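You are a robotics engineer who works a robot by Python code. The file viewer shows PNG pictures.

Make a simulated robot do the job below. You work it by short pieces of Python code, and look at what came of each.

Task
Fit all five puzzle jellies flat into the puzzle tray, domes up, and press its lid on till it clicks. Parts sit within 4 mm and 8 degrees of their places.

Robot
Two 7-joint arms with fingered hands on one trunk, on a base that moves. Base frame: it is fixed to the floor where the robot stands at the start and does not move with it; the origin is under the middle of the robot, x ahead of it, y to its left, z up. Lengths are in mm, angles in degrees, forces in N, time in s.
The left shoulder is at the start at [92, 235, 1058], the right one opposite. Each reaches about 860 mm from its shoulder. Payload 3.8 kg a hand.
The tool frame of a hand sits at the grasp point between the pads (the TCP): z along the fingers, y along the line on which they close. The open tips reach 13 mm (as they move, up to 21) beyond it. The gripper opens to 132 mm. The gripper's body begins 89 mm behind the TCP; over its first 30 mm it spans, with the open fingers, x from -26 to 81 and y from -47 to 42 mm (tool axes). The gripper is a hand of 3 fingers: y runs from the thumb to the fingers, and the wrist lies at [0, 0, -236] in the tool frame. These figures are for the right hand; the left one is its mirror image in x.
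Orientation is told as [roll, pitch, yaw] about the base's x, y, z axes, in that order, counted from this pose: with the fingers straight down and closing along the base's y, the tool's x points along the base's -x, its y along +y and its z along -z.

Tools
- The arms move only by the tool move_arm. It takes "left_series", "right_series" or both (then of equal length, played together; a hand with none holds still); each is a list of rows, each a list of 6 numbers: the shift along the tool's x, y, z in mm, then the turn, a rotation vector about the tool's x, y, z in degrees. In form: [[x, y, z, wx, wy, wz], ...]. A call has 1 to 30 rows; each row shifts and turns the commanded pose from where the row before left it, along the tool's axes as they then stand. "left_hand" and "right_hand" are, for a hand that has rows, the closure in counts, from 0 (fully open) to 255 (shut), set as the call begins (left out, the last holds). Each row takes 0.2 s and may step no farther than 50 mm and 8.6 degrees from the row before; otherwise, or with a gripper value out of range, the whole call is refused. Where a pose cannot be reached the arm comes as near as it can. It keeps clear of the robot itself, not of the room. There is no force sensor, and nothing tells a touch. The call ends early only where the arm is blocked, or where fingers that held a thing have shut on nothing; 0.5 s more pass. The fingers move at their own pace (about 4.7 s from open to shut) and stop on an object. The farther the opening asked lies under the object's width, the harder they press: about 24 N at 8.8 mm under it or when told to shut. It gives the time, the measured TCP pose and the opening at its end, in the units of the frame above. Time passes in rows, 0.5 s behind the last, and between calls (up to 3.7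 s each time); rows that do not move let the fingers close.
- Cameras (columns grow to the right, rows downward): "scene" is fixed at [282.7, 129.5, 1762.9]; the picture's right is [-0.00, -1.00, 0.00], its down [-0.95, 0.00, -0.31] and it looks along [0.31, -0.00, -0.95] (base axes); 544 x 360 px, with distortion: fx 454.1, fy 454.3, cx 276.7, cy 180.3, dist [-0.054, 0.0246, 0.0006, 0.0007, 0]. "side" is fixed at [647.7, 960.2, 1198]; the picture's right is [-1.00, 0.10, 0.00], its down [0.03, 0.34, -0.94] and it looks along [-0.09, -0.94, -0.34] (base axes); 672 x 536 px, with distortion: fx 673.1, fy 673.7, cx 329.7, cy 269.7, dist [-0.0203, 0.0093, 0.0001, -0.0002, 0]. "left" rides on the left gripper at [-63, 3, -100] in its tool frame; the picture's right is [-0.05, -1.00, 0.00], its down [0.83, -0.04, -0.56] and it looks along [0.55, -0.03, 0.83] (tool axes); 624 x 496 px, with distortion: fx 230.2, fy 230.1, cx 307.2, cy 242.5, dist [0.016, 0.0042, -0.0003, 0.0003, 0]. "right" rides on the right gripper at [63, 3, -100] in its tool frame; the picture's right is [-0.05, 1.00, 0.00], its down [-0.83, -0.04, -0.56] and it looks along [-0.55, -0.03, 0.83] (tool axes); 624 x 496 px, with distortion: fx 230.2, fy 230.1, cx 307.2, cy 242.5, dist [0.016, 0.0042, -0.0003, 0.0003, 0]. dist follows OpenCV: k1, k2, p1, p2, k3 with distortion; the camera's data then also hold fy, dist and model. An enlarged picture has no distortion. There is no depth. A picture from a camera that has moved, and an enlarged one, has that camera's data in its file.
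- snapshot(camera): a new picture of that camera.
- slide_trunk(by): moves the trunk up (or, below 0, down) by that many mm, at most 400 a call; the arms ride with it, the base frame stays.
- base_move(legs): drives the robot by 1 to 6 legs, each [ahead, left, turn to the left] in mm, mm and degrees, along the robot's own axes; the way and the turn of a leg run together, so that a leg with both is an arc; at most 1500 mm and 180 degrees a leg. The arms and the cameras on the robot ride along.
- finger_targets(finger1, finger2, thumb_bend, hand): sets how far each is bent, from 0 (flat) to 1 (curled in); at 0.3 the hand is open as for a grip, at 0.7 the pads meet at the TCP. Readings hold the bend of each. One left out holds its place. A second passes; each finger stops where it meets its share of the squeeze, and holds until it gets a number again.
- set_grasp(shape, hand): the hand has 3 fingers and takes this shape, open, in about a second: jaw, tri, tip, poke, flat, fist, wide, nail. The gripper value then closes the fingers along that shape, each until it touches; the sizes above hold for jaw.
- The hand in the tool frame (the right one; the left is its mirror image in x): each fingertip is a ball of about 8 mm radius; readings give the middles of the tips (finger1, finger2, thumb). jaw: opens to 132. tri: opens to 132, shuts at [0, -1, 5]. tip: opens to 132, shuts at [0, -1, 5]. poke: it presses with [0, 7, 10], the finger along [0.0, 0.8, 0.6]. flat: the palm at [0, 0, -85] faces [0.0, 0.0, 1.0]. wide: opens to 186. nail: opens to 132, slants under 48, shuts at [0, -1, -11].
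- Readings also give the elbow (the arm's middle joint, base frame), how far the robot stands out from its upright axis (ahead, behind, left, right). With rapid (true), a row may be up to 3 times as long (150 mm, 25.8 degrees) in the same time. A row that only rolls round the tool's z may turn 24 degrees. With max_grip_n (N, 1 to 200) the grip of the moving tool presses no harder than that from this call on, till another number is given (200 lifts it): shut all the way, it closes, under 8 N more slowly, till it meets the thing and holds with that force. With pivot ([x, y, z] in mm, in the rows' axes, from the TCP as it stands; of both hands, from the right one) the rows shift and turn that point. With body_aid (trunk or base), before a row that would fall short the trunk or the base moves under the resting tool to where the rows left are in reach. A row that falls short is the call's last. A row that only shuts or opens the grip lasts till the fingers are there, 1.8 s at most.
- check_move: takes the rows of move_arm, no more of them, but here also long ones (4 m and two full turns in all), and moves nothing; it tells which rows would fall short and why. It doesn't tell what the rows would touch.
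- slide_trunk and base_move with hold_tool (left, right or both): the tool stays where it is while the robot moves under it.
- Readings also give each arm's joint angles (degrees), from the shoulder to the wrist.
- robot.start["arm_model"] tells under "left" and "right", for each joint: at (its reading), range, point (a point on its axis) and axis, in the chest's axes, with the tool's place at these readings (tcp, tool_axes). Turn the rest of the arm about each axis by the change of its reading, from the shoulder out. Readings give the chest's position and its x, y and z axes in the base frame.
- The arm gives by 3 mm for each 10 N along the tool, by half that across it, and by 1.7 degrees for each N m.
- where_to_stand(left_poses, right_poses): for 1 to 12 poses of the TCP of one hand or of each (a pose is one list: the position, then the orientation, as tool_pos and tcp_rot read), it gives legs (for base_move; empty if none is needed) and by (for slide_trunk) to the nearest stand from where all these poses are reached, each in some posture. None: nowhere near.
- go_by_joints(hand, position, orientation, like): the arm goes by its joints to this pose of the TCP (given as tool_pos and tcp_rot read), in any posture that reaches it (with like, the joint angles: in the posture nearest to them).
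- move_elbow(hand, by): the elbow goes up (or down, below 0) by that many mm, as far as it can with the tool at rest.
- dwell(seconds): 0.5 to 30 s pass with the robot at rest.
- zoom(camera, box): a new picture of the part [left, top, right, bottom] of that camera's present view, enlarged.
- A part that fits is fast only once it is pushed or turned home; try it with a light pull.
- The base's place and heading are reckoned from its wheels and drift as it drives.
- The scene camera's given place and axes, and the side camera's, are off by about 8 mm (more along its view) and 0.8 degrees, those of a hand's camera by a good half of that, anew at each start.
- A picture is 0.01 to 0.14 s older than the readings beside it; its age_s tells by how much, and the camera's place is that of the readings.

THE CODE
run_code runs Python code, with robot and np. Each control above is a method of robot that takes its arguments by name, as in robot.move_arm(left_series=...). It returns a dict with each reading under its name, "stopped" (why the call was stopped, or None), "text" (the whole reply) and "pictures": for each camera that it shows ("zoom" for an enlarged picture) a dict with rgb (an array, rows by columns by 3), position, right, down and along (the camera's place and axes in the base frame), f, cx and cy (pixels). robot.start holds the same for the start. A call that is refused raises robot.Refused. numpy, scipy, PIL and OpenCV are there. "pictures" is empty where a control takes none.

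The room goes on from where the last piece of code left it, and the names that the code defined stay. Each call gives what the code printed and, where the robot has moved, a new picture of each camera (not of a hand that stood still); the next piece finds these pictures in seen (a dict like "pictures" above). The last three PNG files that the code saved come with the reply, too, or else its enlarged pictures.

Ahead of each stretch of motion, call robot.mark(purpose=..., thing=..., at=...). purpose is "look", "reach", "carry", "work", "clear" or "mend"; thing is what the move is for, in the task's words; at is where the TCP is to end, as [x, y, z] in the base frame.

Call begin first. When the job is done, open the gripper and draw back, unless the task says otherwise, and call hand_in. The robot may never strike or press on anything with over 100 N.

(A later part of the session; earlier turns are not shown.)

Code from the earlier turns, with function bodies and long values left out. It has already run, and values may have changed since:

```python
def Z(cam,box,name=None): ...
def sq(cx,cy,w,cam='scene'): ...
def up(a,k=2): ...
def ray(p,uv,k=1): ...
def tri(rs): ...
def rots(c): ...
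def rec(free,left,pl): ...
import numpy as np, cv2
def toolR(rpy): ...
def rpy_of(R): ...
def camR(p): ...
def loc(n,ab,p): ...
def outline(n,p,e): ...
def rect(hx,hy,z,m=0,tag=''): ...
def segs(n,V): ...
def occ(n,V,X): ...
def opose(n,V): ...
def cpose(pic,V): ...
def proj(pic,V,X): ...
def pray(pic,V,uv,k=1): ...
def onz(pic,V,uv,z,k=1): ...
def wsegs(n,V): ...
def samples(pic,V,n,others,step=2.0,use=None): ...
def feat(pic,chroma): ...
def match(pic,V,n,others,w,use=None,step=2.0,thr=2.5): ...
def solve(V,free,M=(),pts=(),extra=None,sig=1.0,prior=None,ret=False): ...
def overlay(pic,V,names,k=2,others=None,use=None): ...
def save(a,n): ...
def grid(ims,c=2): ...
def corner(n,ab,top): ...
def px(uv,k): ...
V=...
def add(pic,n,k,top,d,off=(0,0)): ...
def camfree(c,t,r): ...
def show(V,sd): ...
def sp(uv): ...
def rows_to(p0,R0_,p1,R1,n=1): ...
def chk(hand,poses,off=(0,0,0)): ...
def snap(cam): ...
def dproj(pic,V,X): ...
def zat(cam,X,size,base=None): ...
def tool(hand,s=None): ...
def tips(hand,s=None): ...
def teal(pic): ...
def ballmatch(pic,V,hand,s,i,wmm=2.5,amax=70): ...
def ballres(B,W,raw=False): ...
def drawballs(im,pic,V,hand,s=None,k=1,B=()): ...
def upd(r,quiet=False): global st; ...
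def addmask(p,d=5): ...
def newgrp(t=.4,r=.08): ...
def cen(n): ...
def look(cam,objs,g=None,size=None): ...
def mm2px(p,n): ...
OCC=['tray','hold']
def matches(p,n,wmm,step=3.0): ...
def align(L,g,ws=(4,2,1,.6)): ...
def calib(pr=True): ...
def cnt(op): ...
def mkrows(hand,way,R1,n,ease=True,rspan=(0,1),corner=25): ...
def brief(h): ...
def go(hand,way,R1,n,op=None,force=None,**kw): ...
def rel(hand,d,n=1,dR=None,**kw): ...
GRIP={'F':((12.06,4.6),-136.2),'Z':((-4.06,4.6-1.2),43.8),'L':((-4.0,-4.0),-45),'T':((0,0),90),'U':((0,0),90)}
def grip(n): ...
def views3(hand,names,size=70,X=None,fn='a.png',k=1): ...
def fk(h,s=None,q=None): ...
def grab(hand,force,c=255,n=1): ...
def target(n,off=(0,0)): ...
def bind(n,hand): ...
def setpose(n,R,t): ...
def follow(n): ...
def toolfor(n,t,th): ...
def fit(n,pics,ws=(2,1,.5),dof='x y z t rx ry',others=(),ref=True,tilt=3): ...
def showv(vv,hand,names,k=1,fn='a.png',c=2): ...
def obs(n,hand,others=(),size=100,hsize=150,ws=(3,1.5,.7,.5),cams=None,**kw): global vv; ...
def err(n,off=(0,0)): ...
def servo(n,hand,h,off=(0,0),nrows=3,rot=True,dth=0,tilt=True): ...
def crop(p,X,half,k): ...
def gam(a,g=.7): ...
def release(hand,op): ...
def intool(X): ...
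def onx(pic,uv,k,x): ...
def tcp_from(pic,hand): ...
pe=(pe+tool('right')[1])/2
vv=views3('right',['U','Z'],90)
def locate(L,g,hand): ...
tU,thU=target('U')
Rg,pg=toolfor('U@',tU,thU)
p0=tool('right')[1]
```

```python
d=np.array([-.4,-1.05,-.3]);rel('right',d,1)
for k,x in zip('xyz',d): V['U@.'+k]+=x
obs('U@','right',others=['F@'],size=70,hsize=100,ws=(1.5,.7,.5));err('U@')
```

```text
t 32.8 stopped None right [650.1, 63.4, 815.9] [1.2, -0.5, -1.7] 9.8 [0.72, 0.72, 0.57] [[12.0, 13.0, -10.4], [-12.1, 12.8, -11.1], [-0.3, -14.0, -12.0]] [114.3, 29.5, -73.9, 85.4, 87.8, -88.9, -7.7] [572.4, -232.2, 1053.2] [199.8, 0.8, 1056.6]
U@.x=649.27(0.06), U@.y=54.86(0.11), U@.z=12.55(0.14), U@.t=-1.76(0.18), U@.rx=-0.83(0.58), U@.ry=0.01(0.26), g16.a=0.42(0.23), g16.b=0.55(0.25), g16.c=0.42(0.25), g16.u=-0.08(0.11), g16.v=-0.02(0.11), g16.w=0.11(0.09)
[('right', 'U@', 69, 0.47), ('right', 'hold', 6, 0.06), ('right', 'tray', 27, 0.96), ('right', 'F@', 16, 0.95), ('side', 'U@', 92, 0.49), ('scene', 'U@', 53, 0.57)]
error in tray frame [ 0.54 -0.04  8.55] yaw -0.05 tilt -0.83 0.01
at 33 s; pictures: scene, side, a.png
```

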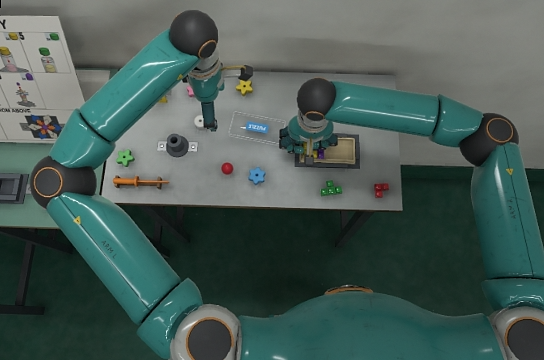

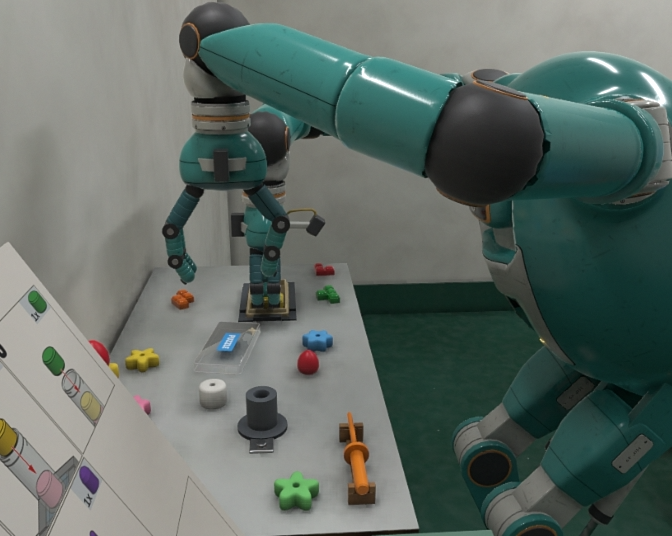

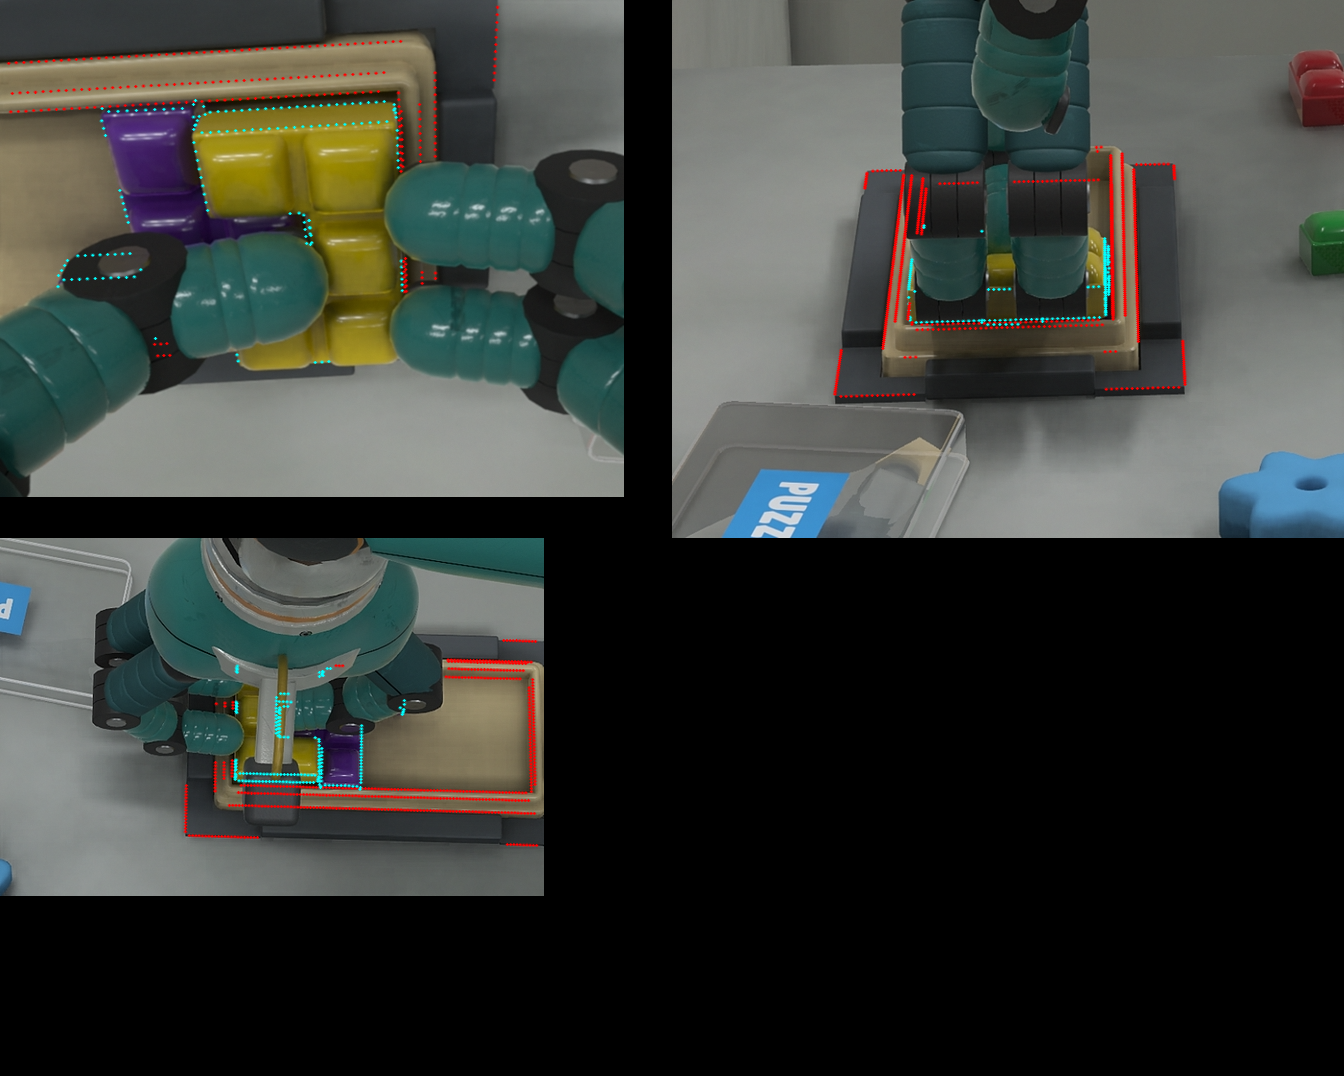

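```python
robot.mark(purpose='clear',thing='yellow puzzle jelly',at=[650,63,840])
release('right',18)
V['U@.z']=V['fz'];V['U@.rx']=V['U@.ry']=0
obs('U@','right',others=['F@'],size=70,hsize=100,ws=(1.5,.7,.5));err('U@')
```

```text
t 34.0 stopped None right [650.1, 63.4, 816.0] [1.2, -0.5, -1.7] 17.8 [0.71, 0.7, 0.54] [[12.1, 17.1, -11.4], [-12.4, 17.0, -10.1], [0.6, -18.5, -12.3]] [114.3, 29.5, -73.9, 85.4, 87.8, -88.9, -7.7] [572.4, -232.2, 1053.2] [199.8, 0.8, 1056.6]
U@.x=648.67(0.08), U@.y=54.97(0.08), U@.z=3.64(0.16), U@.t=-3.85(0.16), U@.rx=-0.08(0.57), U@.ry=0.65(0.29), g17.a=0.65(0.20), g17.b=0.38(0.25), g17.c=0.34(0.23), g17.u=0.01(0.11), g17.v=0.03(0.10), g17.w=0.04(0.09)
[('right', 'U@', 74, 0.33), ('right', 'hold', 13, 0.15), ('right', 'tray', 30, 0.55), ('right', 'F@', 29, 1.28), ('side', 'U@', 65, 0.3), ('scene', 'U@', 64, 0.41)]
error in tray frame [-0.06  0.06 -0.36] yaw -2.13 tilt -0.08 0.65
at 34 s; pictures: scene, right, side, a.png
```

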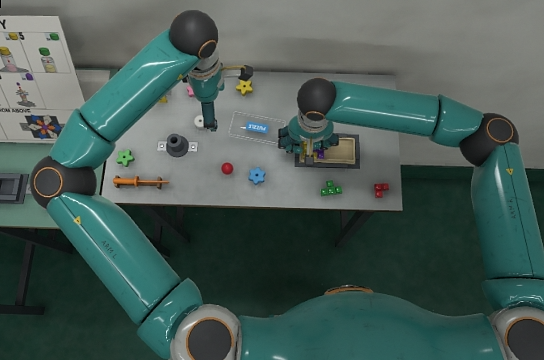

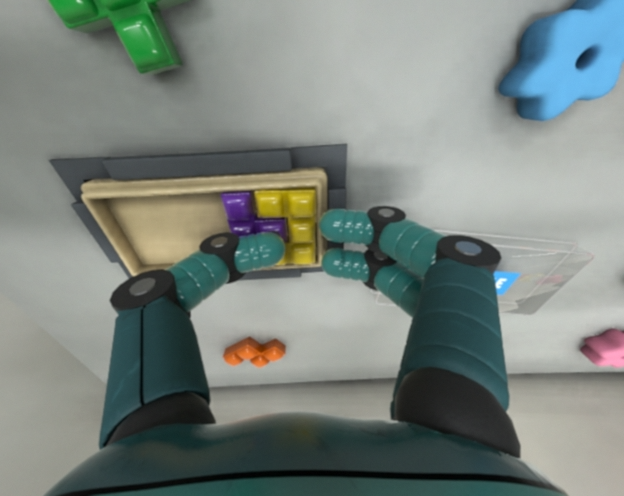

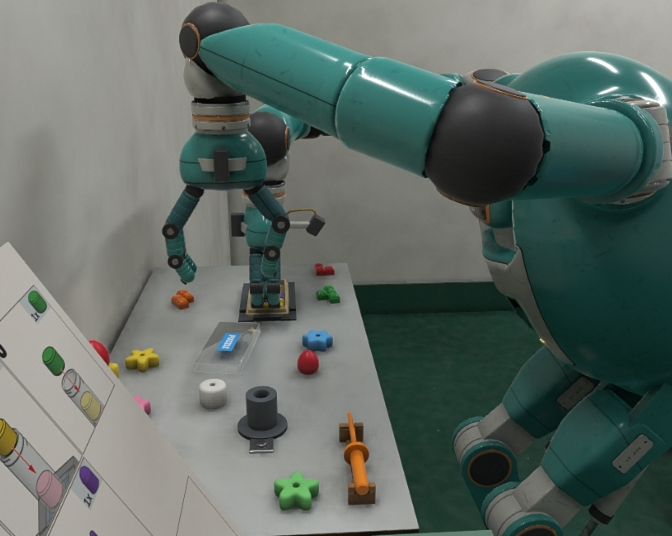

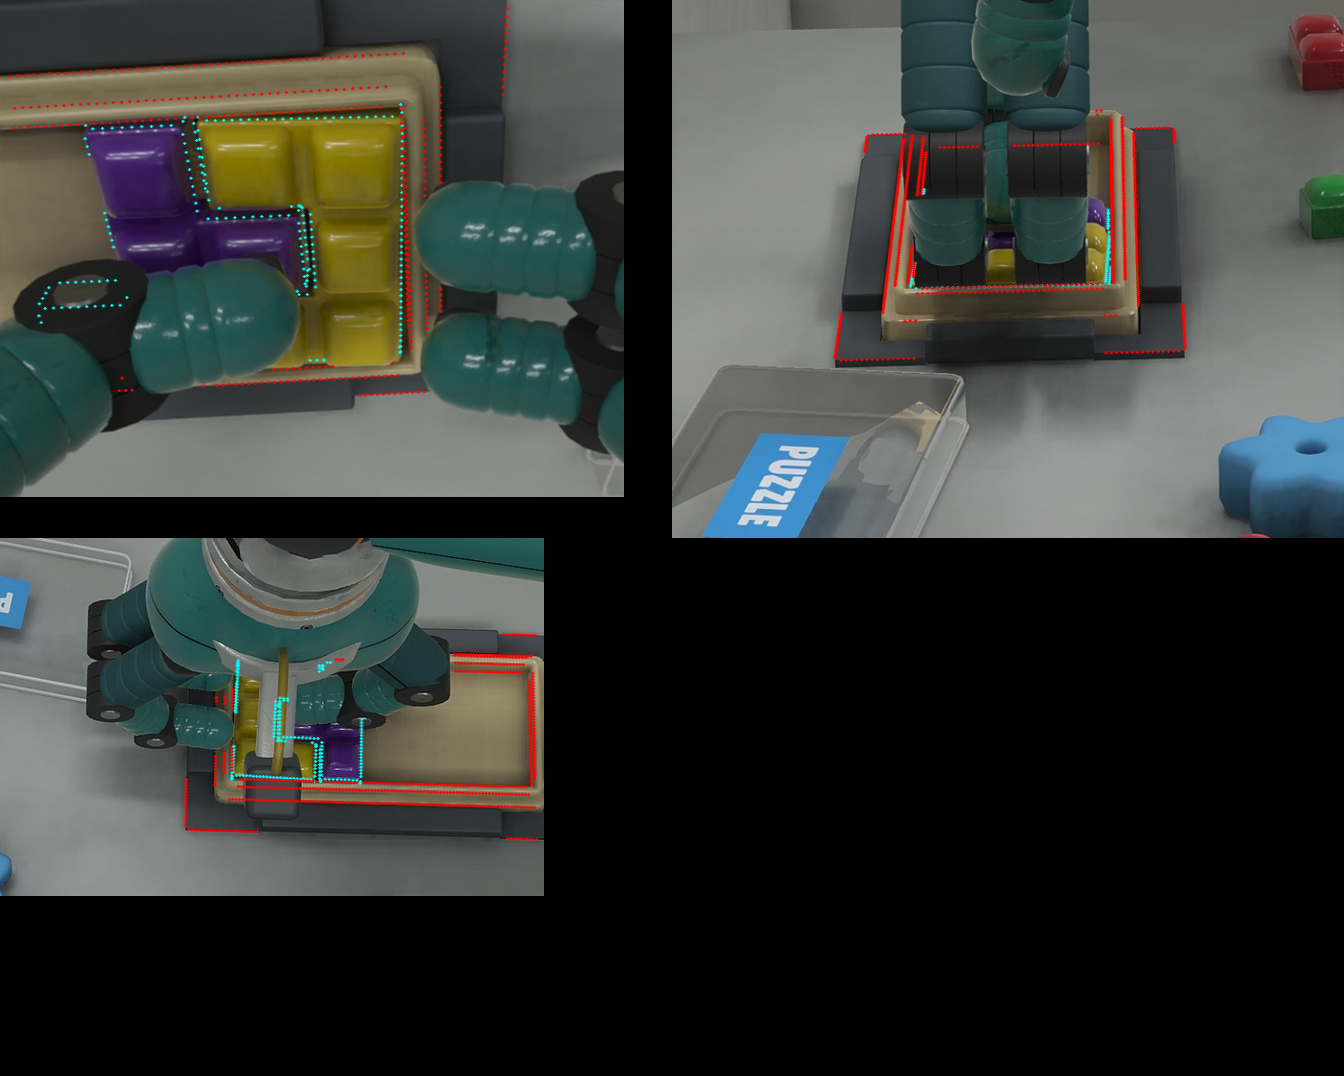

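```python
V['fz']=3.8
GRIP['Z']=((4.58,4.06),46.7)
def approach(n,op,nrows,h=22,rise=30,hand='right',rspan=(.1,.95)):
    xy,ps=grip(n);p0=tool(hand)[1];z=V['z0']
    way=[p0+(0,0,rise),(*xy,z+h+25),(*xy,z+h)]
    rows=mkrows(hand,way,toolR([0,0,ps]),nrows,corner=22,rspan=rspan);a=np.array(rows)
    print(xy,ps,np.linalg.norm(a[:,:3],axis=1).max(),np.linalg.norm(a[:,3:],axis=1).max())
    c=robot.check_move(**{hand+'_series':rows+[[0,0,h-4,0,0,0]]})['text']
    if not c.startswith('every row'): print(c);return
    robot.mark(purpose='reach',thing=NAME[n],at=[float(xy[0]),float(xy[1]),z+4])
    go(hand,way,ps,nrows,op=op,corner=22,rspan=rspan)
NAME={'Z':'orange puzzle jelly','T':'green puzzle jelly','L':'red puzzle jelly'}
def checkat(n,hand='right',size=90):
    global vv,pe
    vv=views3(hand,[n],size,X=(cen(n)+tool(hand)[1])/2);g=newgrp(.6,.1);vv[0]['grp']=g;pe=locate([(n,vv[0])],g,hand);print('wanted',grip(n),'height',pe[2]-V['z0'])
approach('Z',22,15);checkat('Z',size=130)
```

```text
[775.14   2.13] 77.33527325407864 16.09461898508794 8.253286837863339
t 37.2 stopped None right [775.1, 2.7, 822.1] [-0.3, 0.4, 77.1] 20.9 [0.69, 0.69, 0.52] [[11.4, 18.2, -11.5], [-12.4, 18.9, -11.1], [0.5, -20.1, -12.6]] [115.8, 27.0, -72.9, 54.6, 87.7, -91.0, -114.4] [573.4, -214.2, 1055.0] [200.3, 1.8, 1055.5]
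tcp by camera [774.07   2.47 822.56] reading [775.1   2.7 822.1] fk [775.96   3.47 822.51]
wanted (array([775.14,   2.13]), 77.33527325407864) height 22.18540092953674
at 37 s; pictures: scene, right, side, a.png
```

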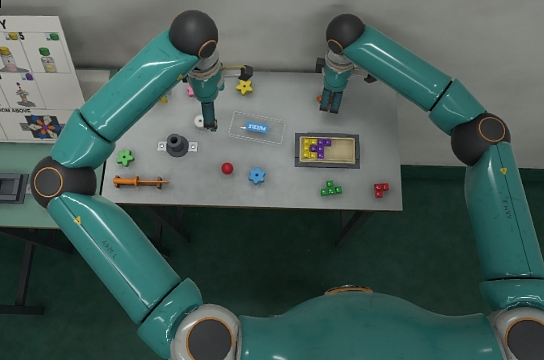

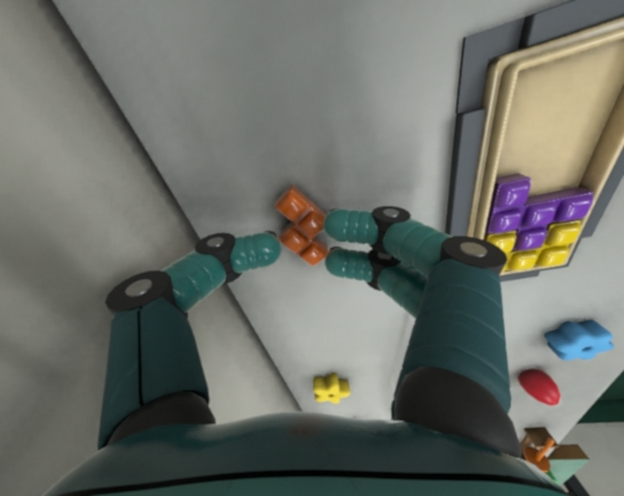

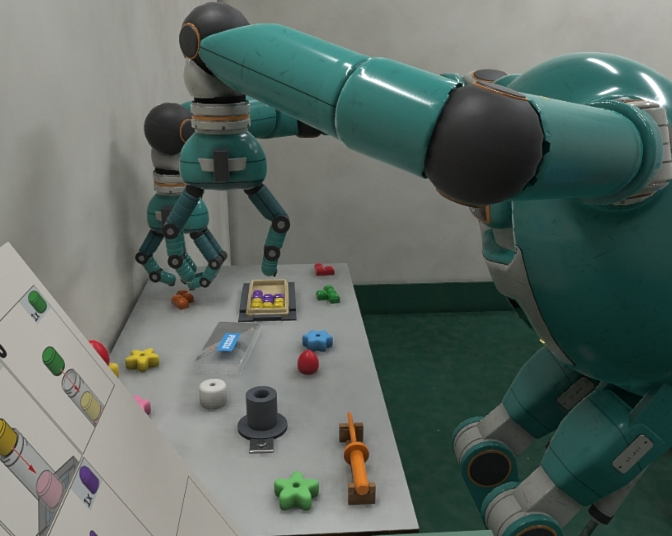

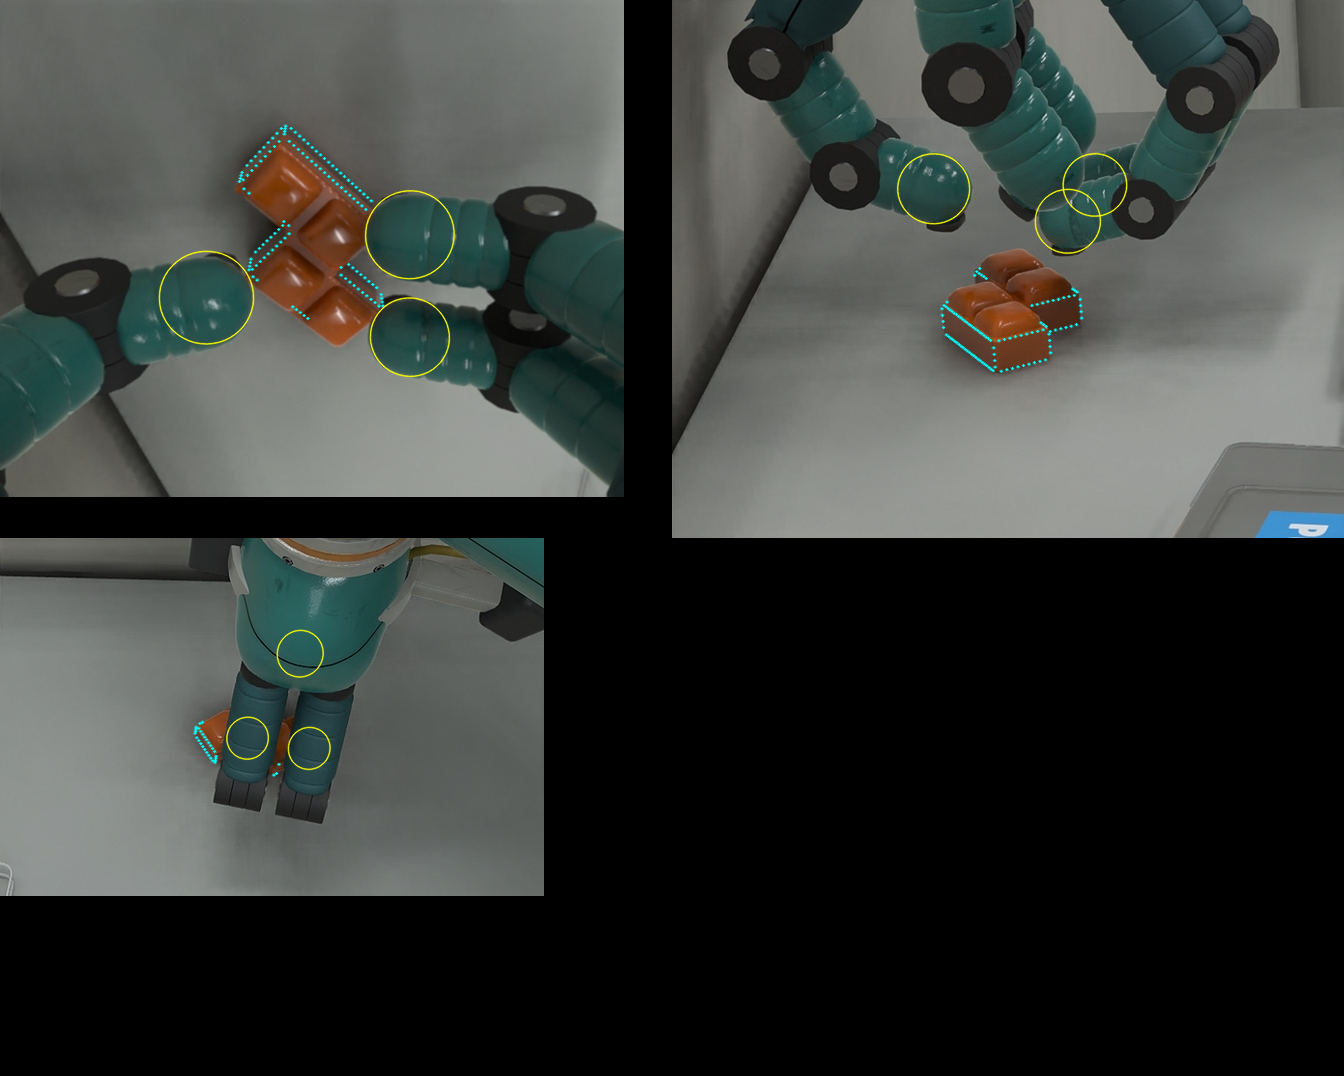

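```python
def refit(names,cams=('side','scene'),extra=()):
    ps_=[addmask(zat(c,cen('tray'),60)) for c in cams]+list(extra)
    for n in names: V[n+'.z']=V['fz'];V[n+'.rx']=V[n+'.ry']=0
    oc=OCC+names
    for w in(1.2,.6):
        M=[match(p,V,n,oc,max(2,w*mm2px(p,n)),step=2) for p in ps_ for n in names+['tray']];M=[m for m in M if m]
        f={n+'.'+k:3 for n in names+['tray'] for k in 'xyt'};sd,rr,s=solve(V,f,M)
    print('tray',[round(V['tray.'+k],2) for k in 'xyt'])
    for n in names: print(n,end=' ');err(n)
    showv(ps_,None,names+['tray'],2,'b.png',1)
refit(['U@','F@'])
def descend(n,h=4.0,hand='right',nrows=4):
    p0=tool(hand)[1];est=(2*pe+p0+fk(hand)[1])/4;xy,ps=grip(n);d=np.array([*xy,V['z0']+h])-est;print(d)
    go(hand,[p0+d*(1,1,.4),p0+d],ps,nrows,corner=4)
descend('Z');checkat('Z')
```

```text
tray [647.72, 15.04, -1.78]
U@ error in tray frame [-0.11 -0.05  0.  ] yaw -2.19 tilt 0 0
F@ error in tray frame [-0.22 -0.59  0.  ] yaw -0.69 tilt 0 0
[  0.35  -0.64 -18.06]
t 38.3 stopped None right [774.3, 2.5, 805.1] [-0.1, 0.0, 77.7] 20.9 [0.69, 0.69, 0.52] [[11.4, 18.2, -11.5], [-12.4, 18.9, -11.1], [0.5, -20.1, -12.6]] [114.0, 26.9, -72.9, 55.1, 86.9, -89.3, -114.9] [571.2, -215.2, 1045.7] [200.3, 1.8, 1055.5]
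tcp by camera [773.07   2.15 804.53] reading [774.3   2.5 805.1] fk [774.94   4.21 804.89]
wanted (array([775.14,   2.13]), 77.33527325407864) height 4.149940068589558
at 38 s; pictures: scene, right, side, a.png
```

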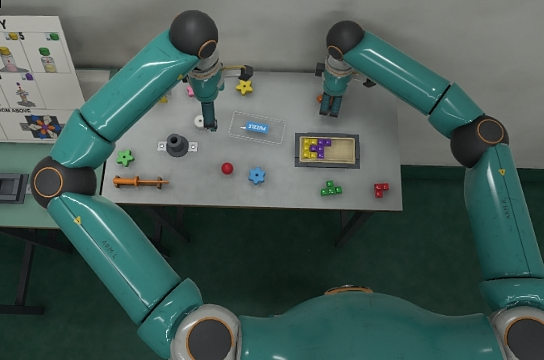

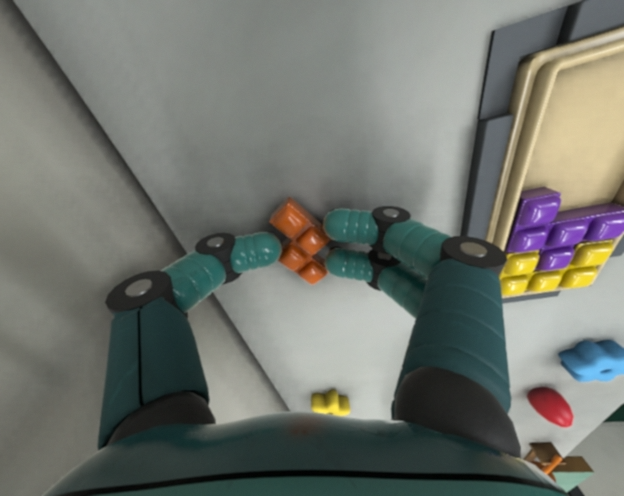

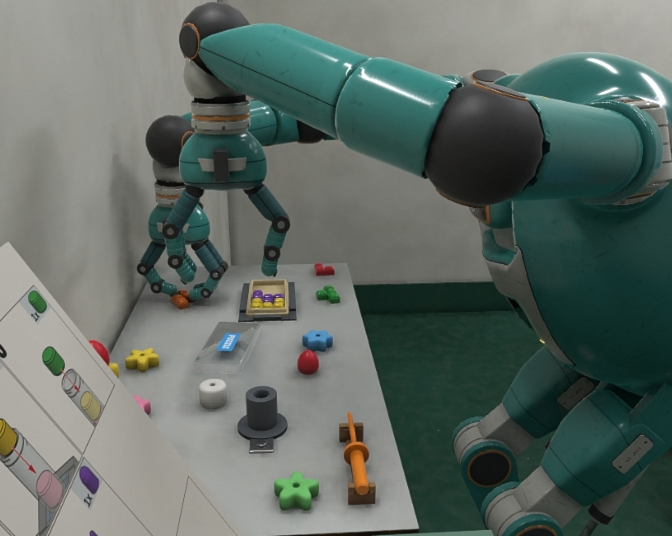

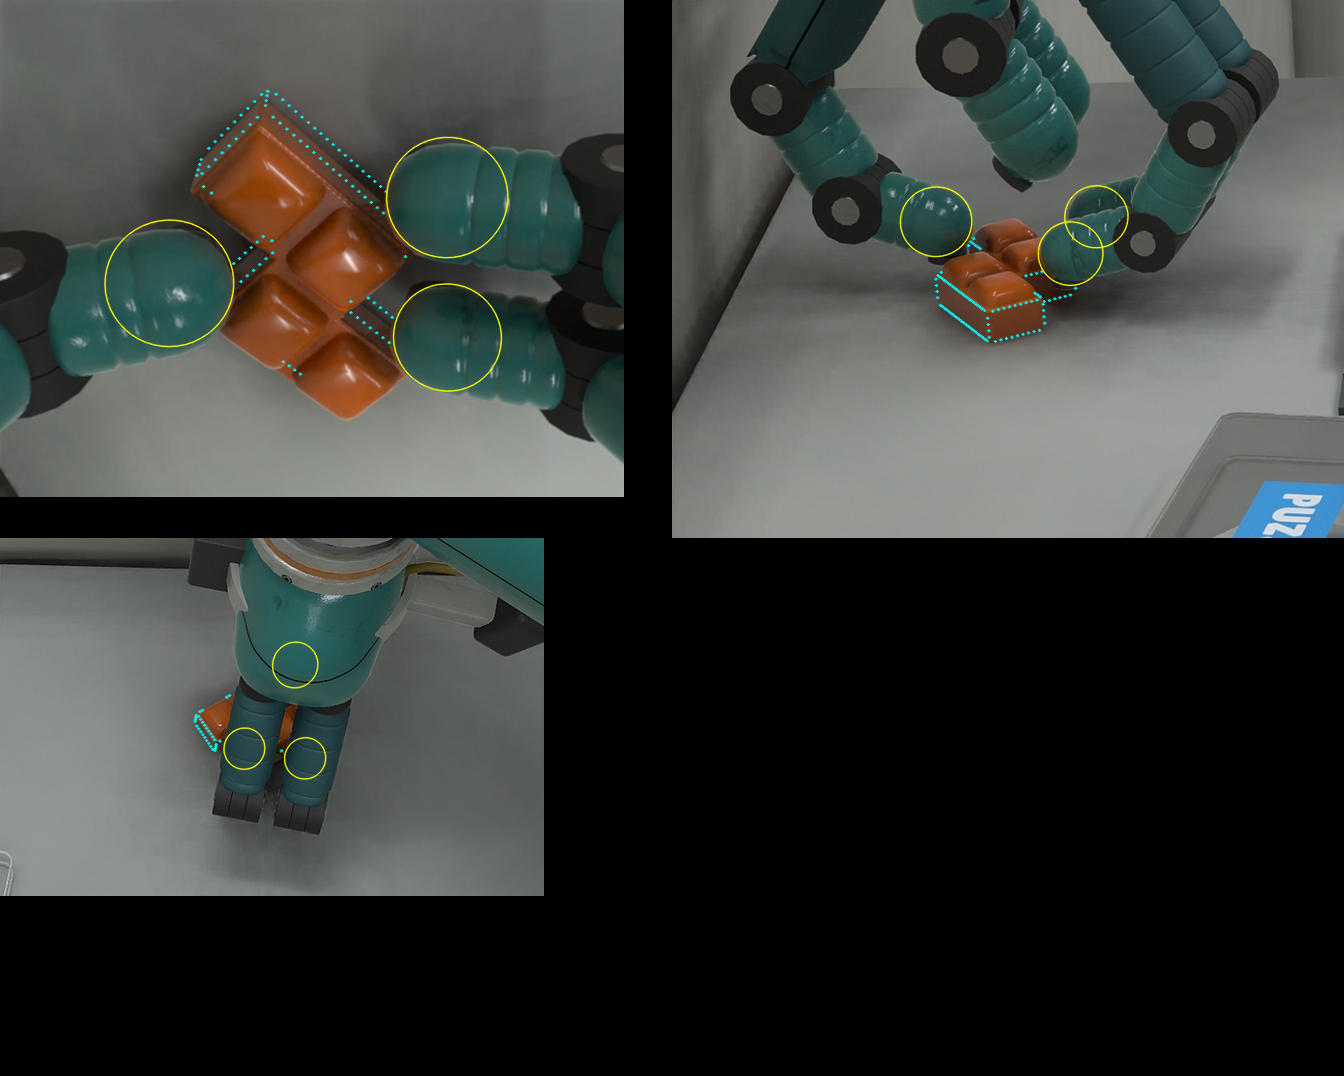

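```python
def pick(n,hand='right',force=5):
    grab(hand,force)
    m=n+'@';setpose(m,*opose(n,V));bind(m,hand)
    t,th=target(n);Rg,pg=toolfor(m,t,th)
    robot.mark(purpose='carry',thing=NAME[n],at=[float(x) for x in pg+(0,0,7)])
    rel(hand,(0,0,20),3)
    follow(m);obs(m,hand,size=70,hsize=90,ref=False)
pick('Z')
```

```text
t 39.3 stopped None right [774.5, 2.4, 805.2] [-0.1, 0.0, 77.7] 14.7 [0.71, 0.71, 0.56] [[11.8, 13.8, -11.0], [-12.3, 15.0, -10.7], [-0.4, -16.4, -11.9]] [114.0, 26.9, -72.9, 55.1, 86.9, -89.3, -114.9] [571.2, -215.2, 1045.7] [200.4, 1.8, 1055.5]
t 40.4 stopped None right [773.6, 0.8, 825.5] [-0.1, 0.0, 77.7] 13.4 [0.71, 0.71, 0.56] [[11.8, 13.8, -11.0], [-12.3, 15.4, -9.0], [-0.4, -16.4, -11.9]] [116.0, 27.5, -73.4, 55.0, 88.7, -90.5, -115.0] [572.4, -218.0, 1061.2] [200.4, 0.6, 1057.5]
Z@.x=775.86(0.13), Z@.y=7.33(0.19), Z@.z=20.07(0.14), Z@.t=32.04(0.23), Z@.rx=0.13(0.31), Z@.ry=-0.69(0.39), g20.a=-0.51(0.29), g20.b=0.09(0.32), g20.c=-0.83(0.42), g20.u=-0.05(0.11), g20.v=0.04(0.11), g20.w=0.01(0.12)
[('right', 'Z@', 55, 0.22), ('side', 'Z@', 67, 0.26), ('scene', 'Z@', 21, 0.48)]
at 40 s; pictures: scene, right, side, a.png
```

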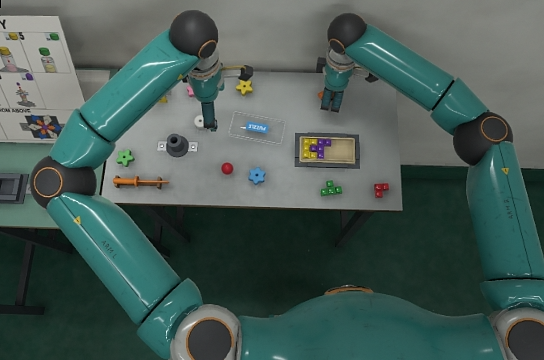

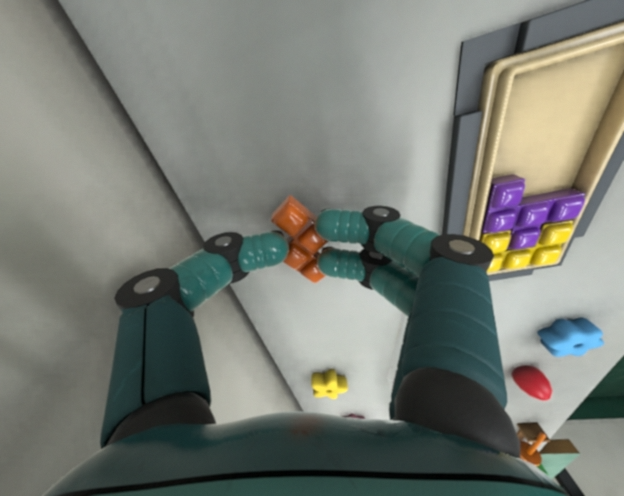

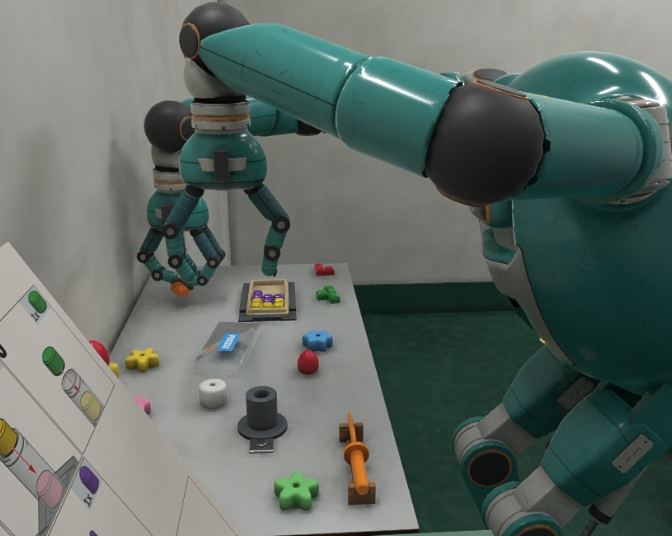

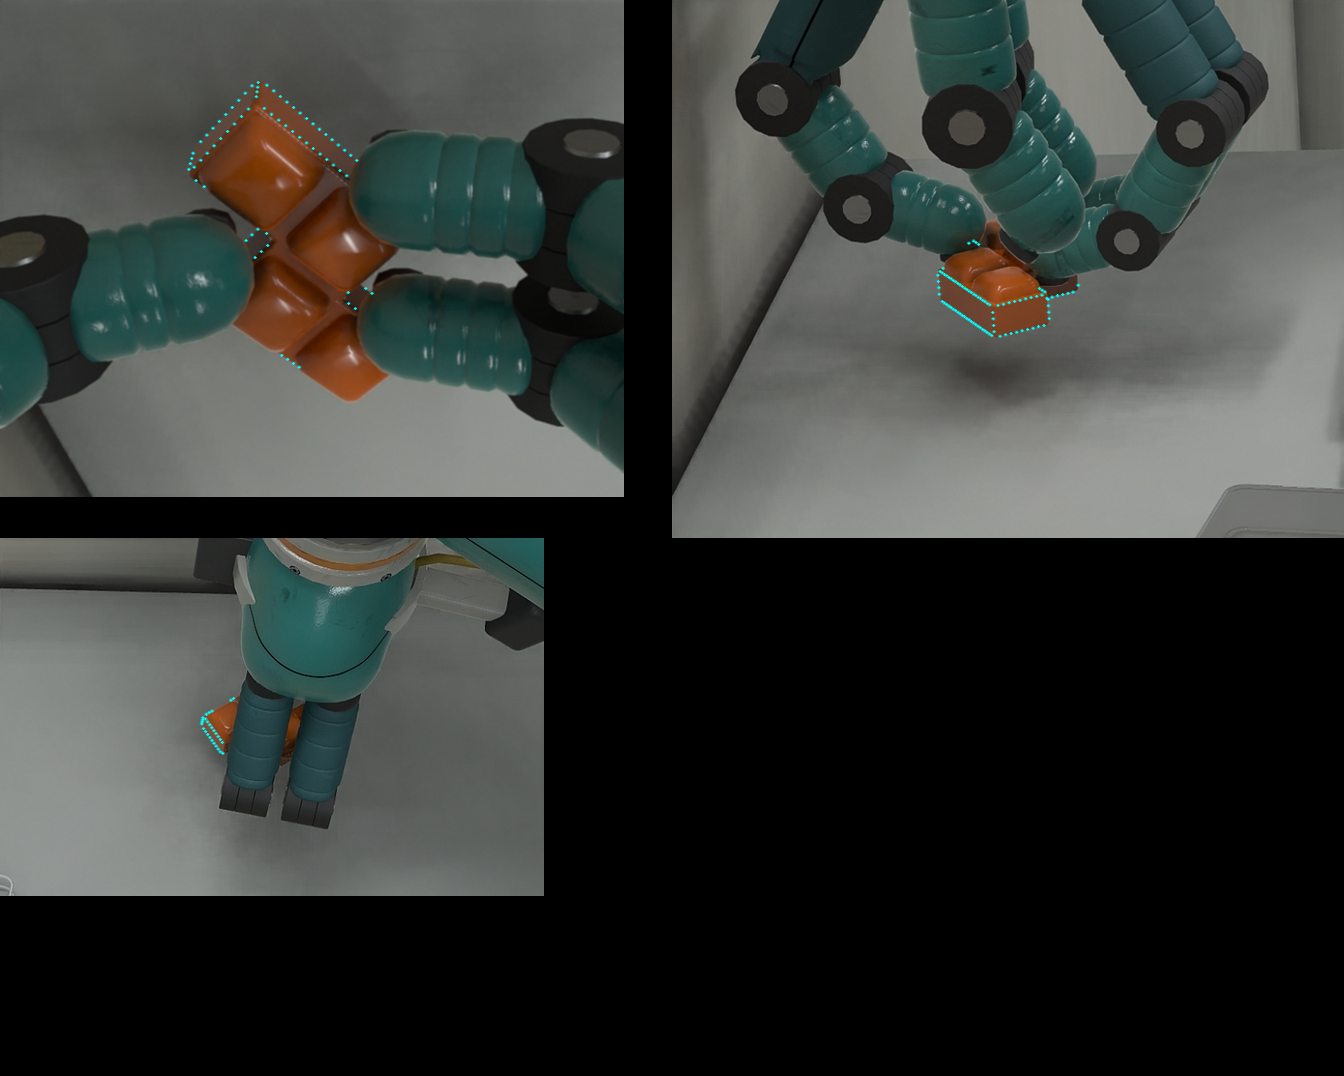

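```python
def carry(n,nrows,others,off=(0,0),h=15.5,hand='right'):
    m=n+'@';bind(m,hand);t,th=target(n,off);Rg,pg=toolfor(m,t,th);print(pg,rpy_of(Rg))
    p0=tool(hand)[1];d=pg-p0;d[2]=0;d/=np.linalg.norm(d)
    way=[p0+12*d+(0,0,16),pg+(0,0,36),pg+(0,0,h)]
    rows=mkrows(hand,way,Rg,nrows,corner=18,rspan=(0,.95));a=np.array(rows);print(np.linalg.norm(a[:,:3],axis=1).max(),np.linalg.norm(a[:,3:],axis=1).max())
    c=robot.check_move(**{hand+'_series':rows+[[0,0,10,0,0,0]]})['text']
    if not c.startswith('every row'): print(c);return
    go(hand,way,Rg,nrows,corner=18,rspan=(0,.95))
    follow(m);obs(m,hand,others=others,size=70,hsize=130);err(m)
carry('Z',11,['F@','U@'],off=(-.2,-.4))
```

```text
[651.45   1.2  809.27] [  0.55   0.27 133.88]
17.381878125251244 7.149302913280469
t 42.8 stopped None right [653.8, 2.4, 825.8] [0.9, -0.4, 133.8] 13.4 [0.71, 0.71, 0.56] [[11.8, 13.8, -11.0], [-12.3, 15.4, -9.0], [-0.4, -16.4, -11.9]] [112.1, 38.3, -71.9, 92.2, 89.4, -91.8, -145.4] [566.5, -279.9, 1054.1] [200.5, 0.7, 1057.2]
Z@.x=648.51(0.06), Z@.y=6.43(0.10), Z@.z=19.67(0.10), Z@.t=88.06(0.20), Z@.rx=-0.24(0.46), Z@.ry=0.83(0.32), g21.a=-0.85(0.22), g21.b=-0.91(0.23), g21.c=-0.50(0.25), g21.u=-0.09(0.08), g21.v=0.09(0.10), g21.w=-0.00(0.07)
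[('right', 'Z@', 50, 0.24), ('right', 'hold', 34, 0.17), ('right', 'tray', 30, 0.42), ('right', 'F@', 14, 1.4), ('right', 'U@', 14, 1.0), ('side', 'Z@', 91, 0.25), ('scene', 'Z@', 70, 0.66)]
error in tray frame [ 1.06 -0.58 15.87] yaw -0.16 tilt -0.24 0.83
at 43 s; pictures: scene, right, side, a.png
```

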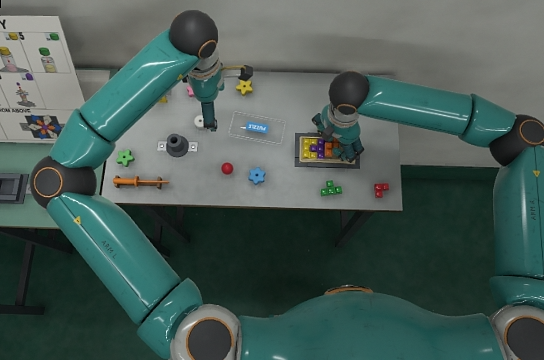

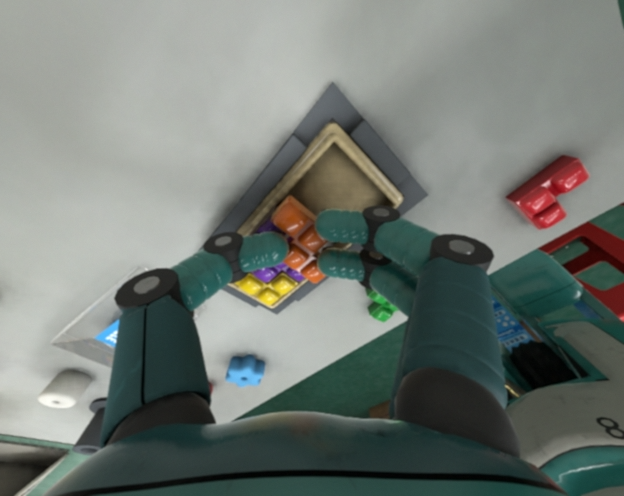

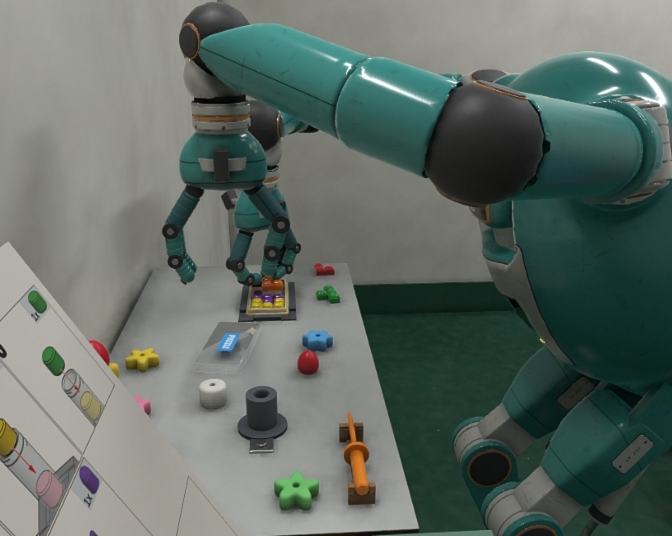

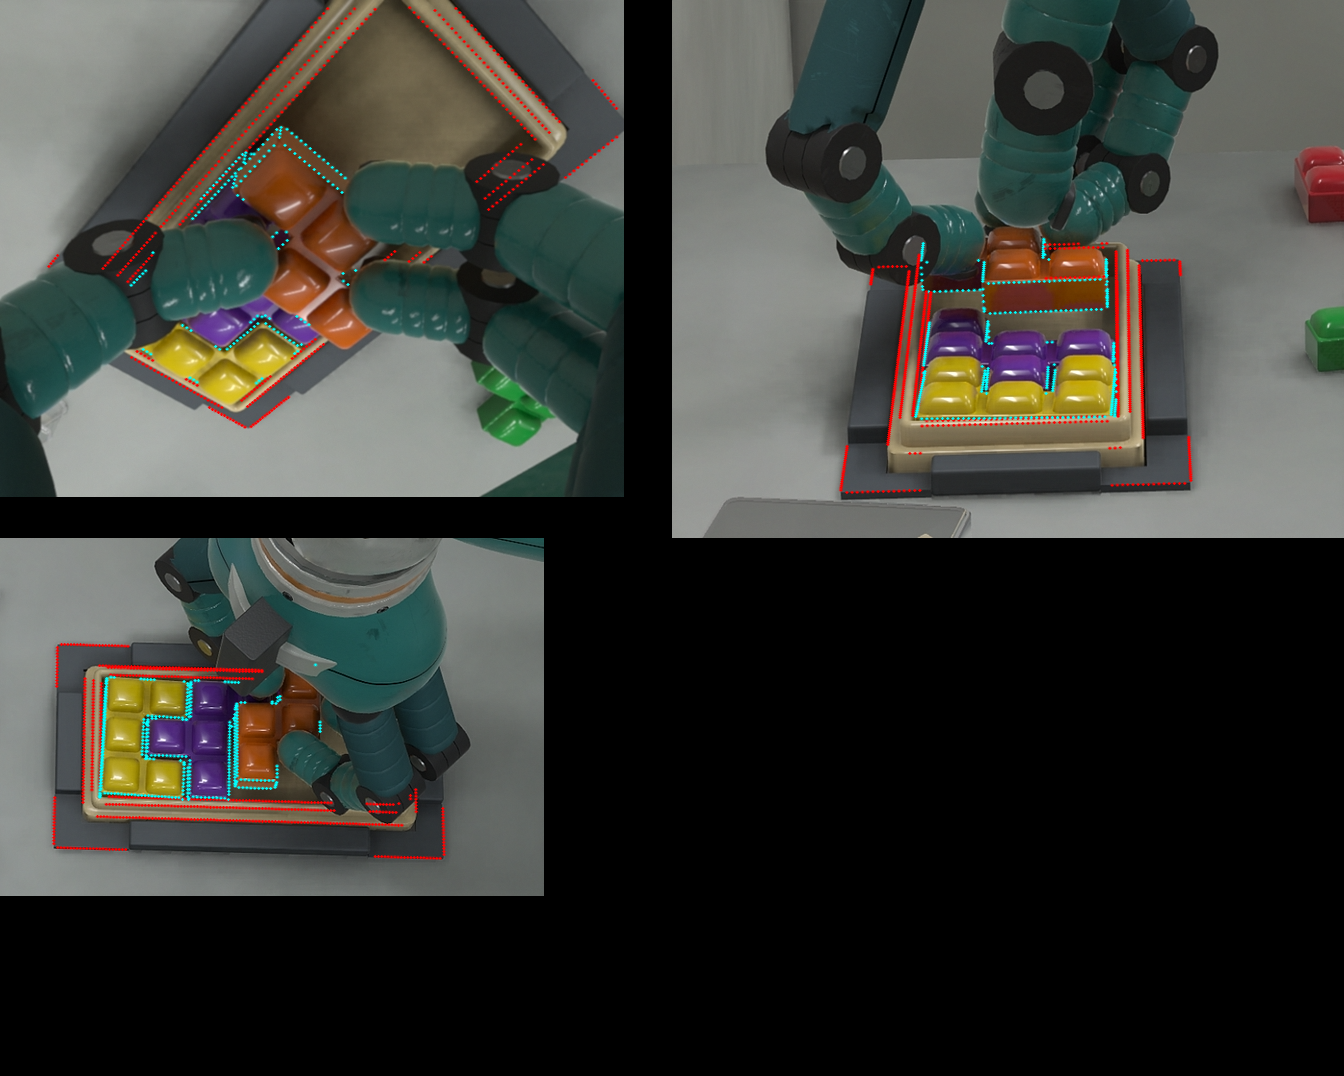

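```python
servo('Z@','right',10.3,off=(-.3,-.4),rot=False,nrows=2)
obs('Z@','right',others=['F@','U@'],size=70,hsize=120,ws=(1.5,.7,.5));err('Z@')
```

```text
shift [-1.35  0.23 -5.57]
t 43.5 stopped None right [652.7, 2.7, 819.6] [0.4, -0.1, 133.7] 13.4 [0.71, 0.71, 0.56] [[11.8, 13.8, -11.0], [-12.3, 15.4, -9.0], [-0.4, -16.4, -11.9]] [111.6, 38.3, -72.2, 92.7, 88.5, -91.2, -144.8] [566.4, -282.4, 1050.7] [200.5, 0.6, 1057.2]
Z@.x=647.76(0.07), Z@.y=6.53(0.10), Z@.z=14.70(0.13), Z@.t=87.69(0.21), Z@.rx=-1.05(0.54), Z@.ry=0.52(0.41), g22.a=-0.17(0.24), g22.b=-0.49(0.23), g22.c=-0.24(0.28), g22.u=-0.01(0.10), g22.v=0.03(0.11), g22.w=0.02(0.09)
[('right', 'Z@', 29, 0.39), ('right', 'hold', 11, 0.36), ('right', 'tray', 23, 0.18), ('right', 'F@', 7, 1.23), ('right', 'U@', 13, 0.78), ('side', 'Z@', 72, 0.41), ('scene', 'Z@', 72, 0.47)]
error in tray frame [ 0.3  -0.51 10.9 ] yaw -0.53 tilt -1.05 0.52
at 44 s; pictures: scene, right, side, a.png
```

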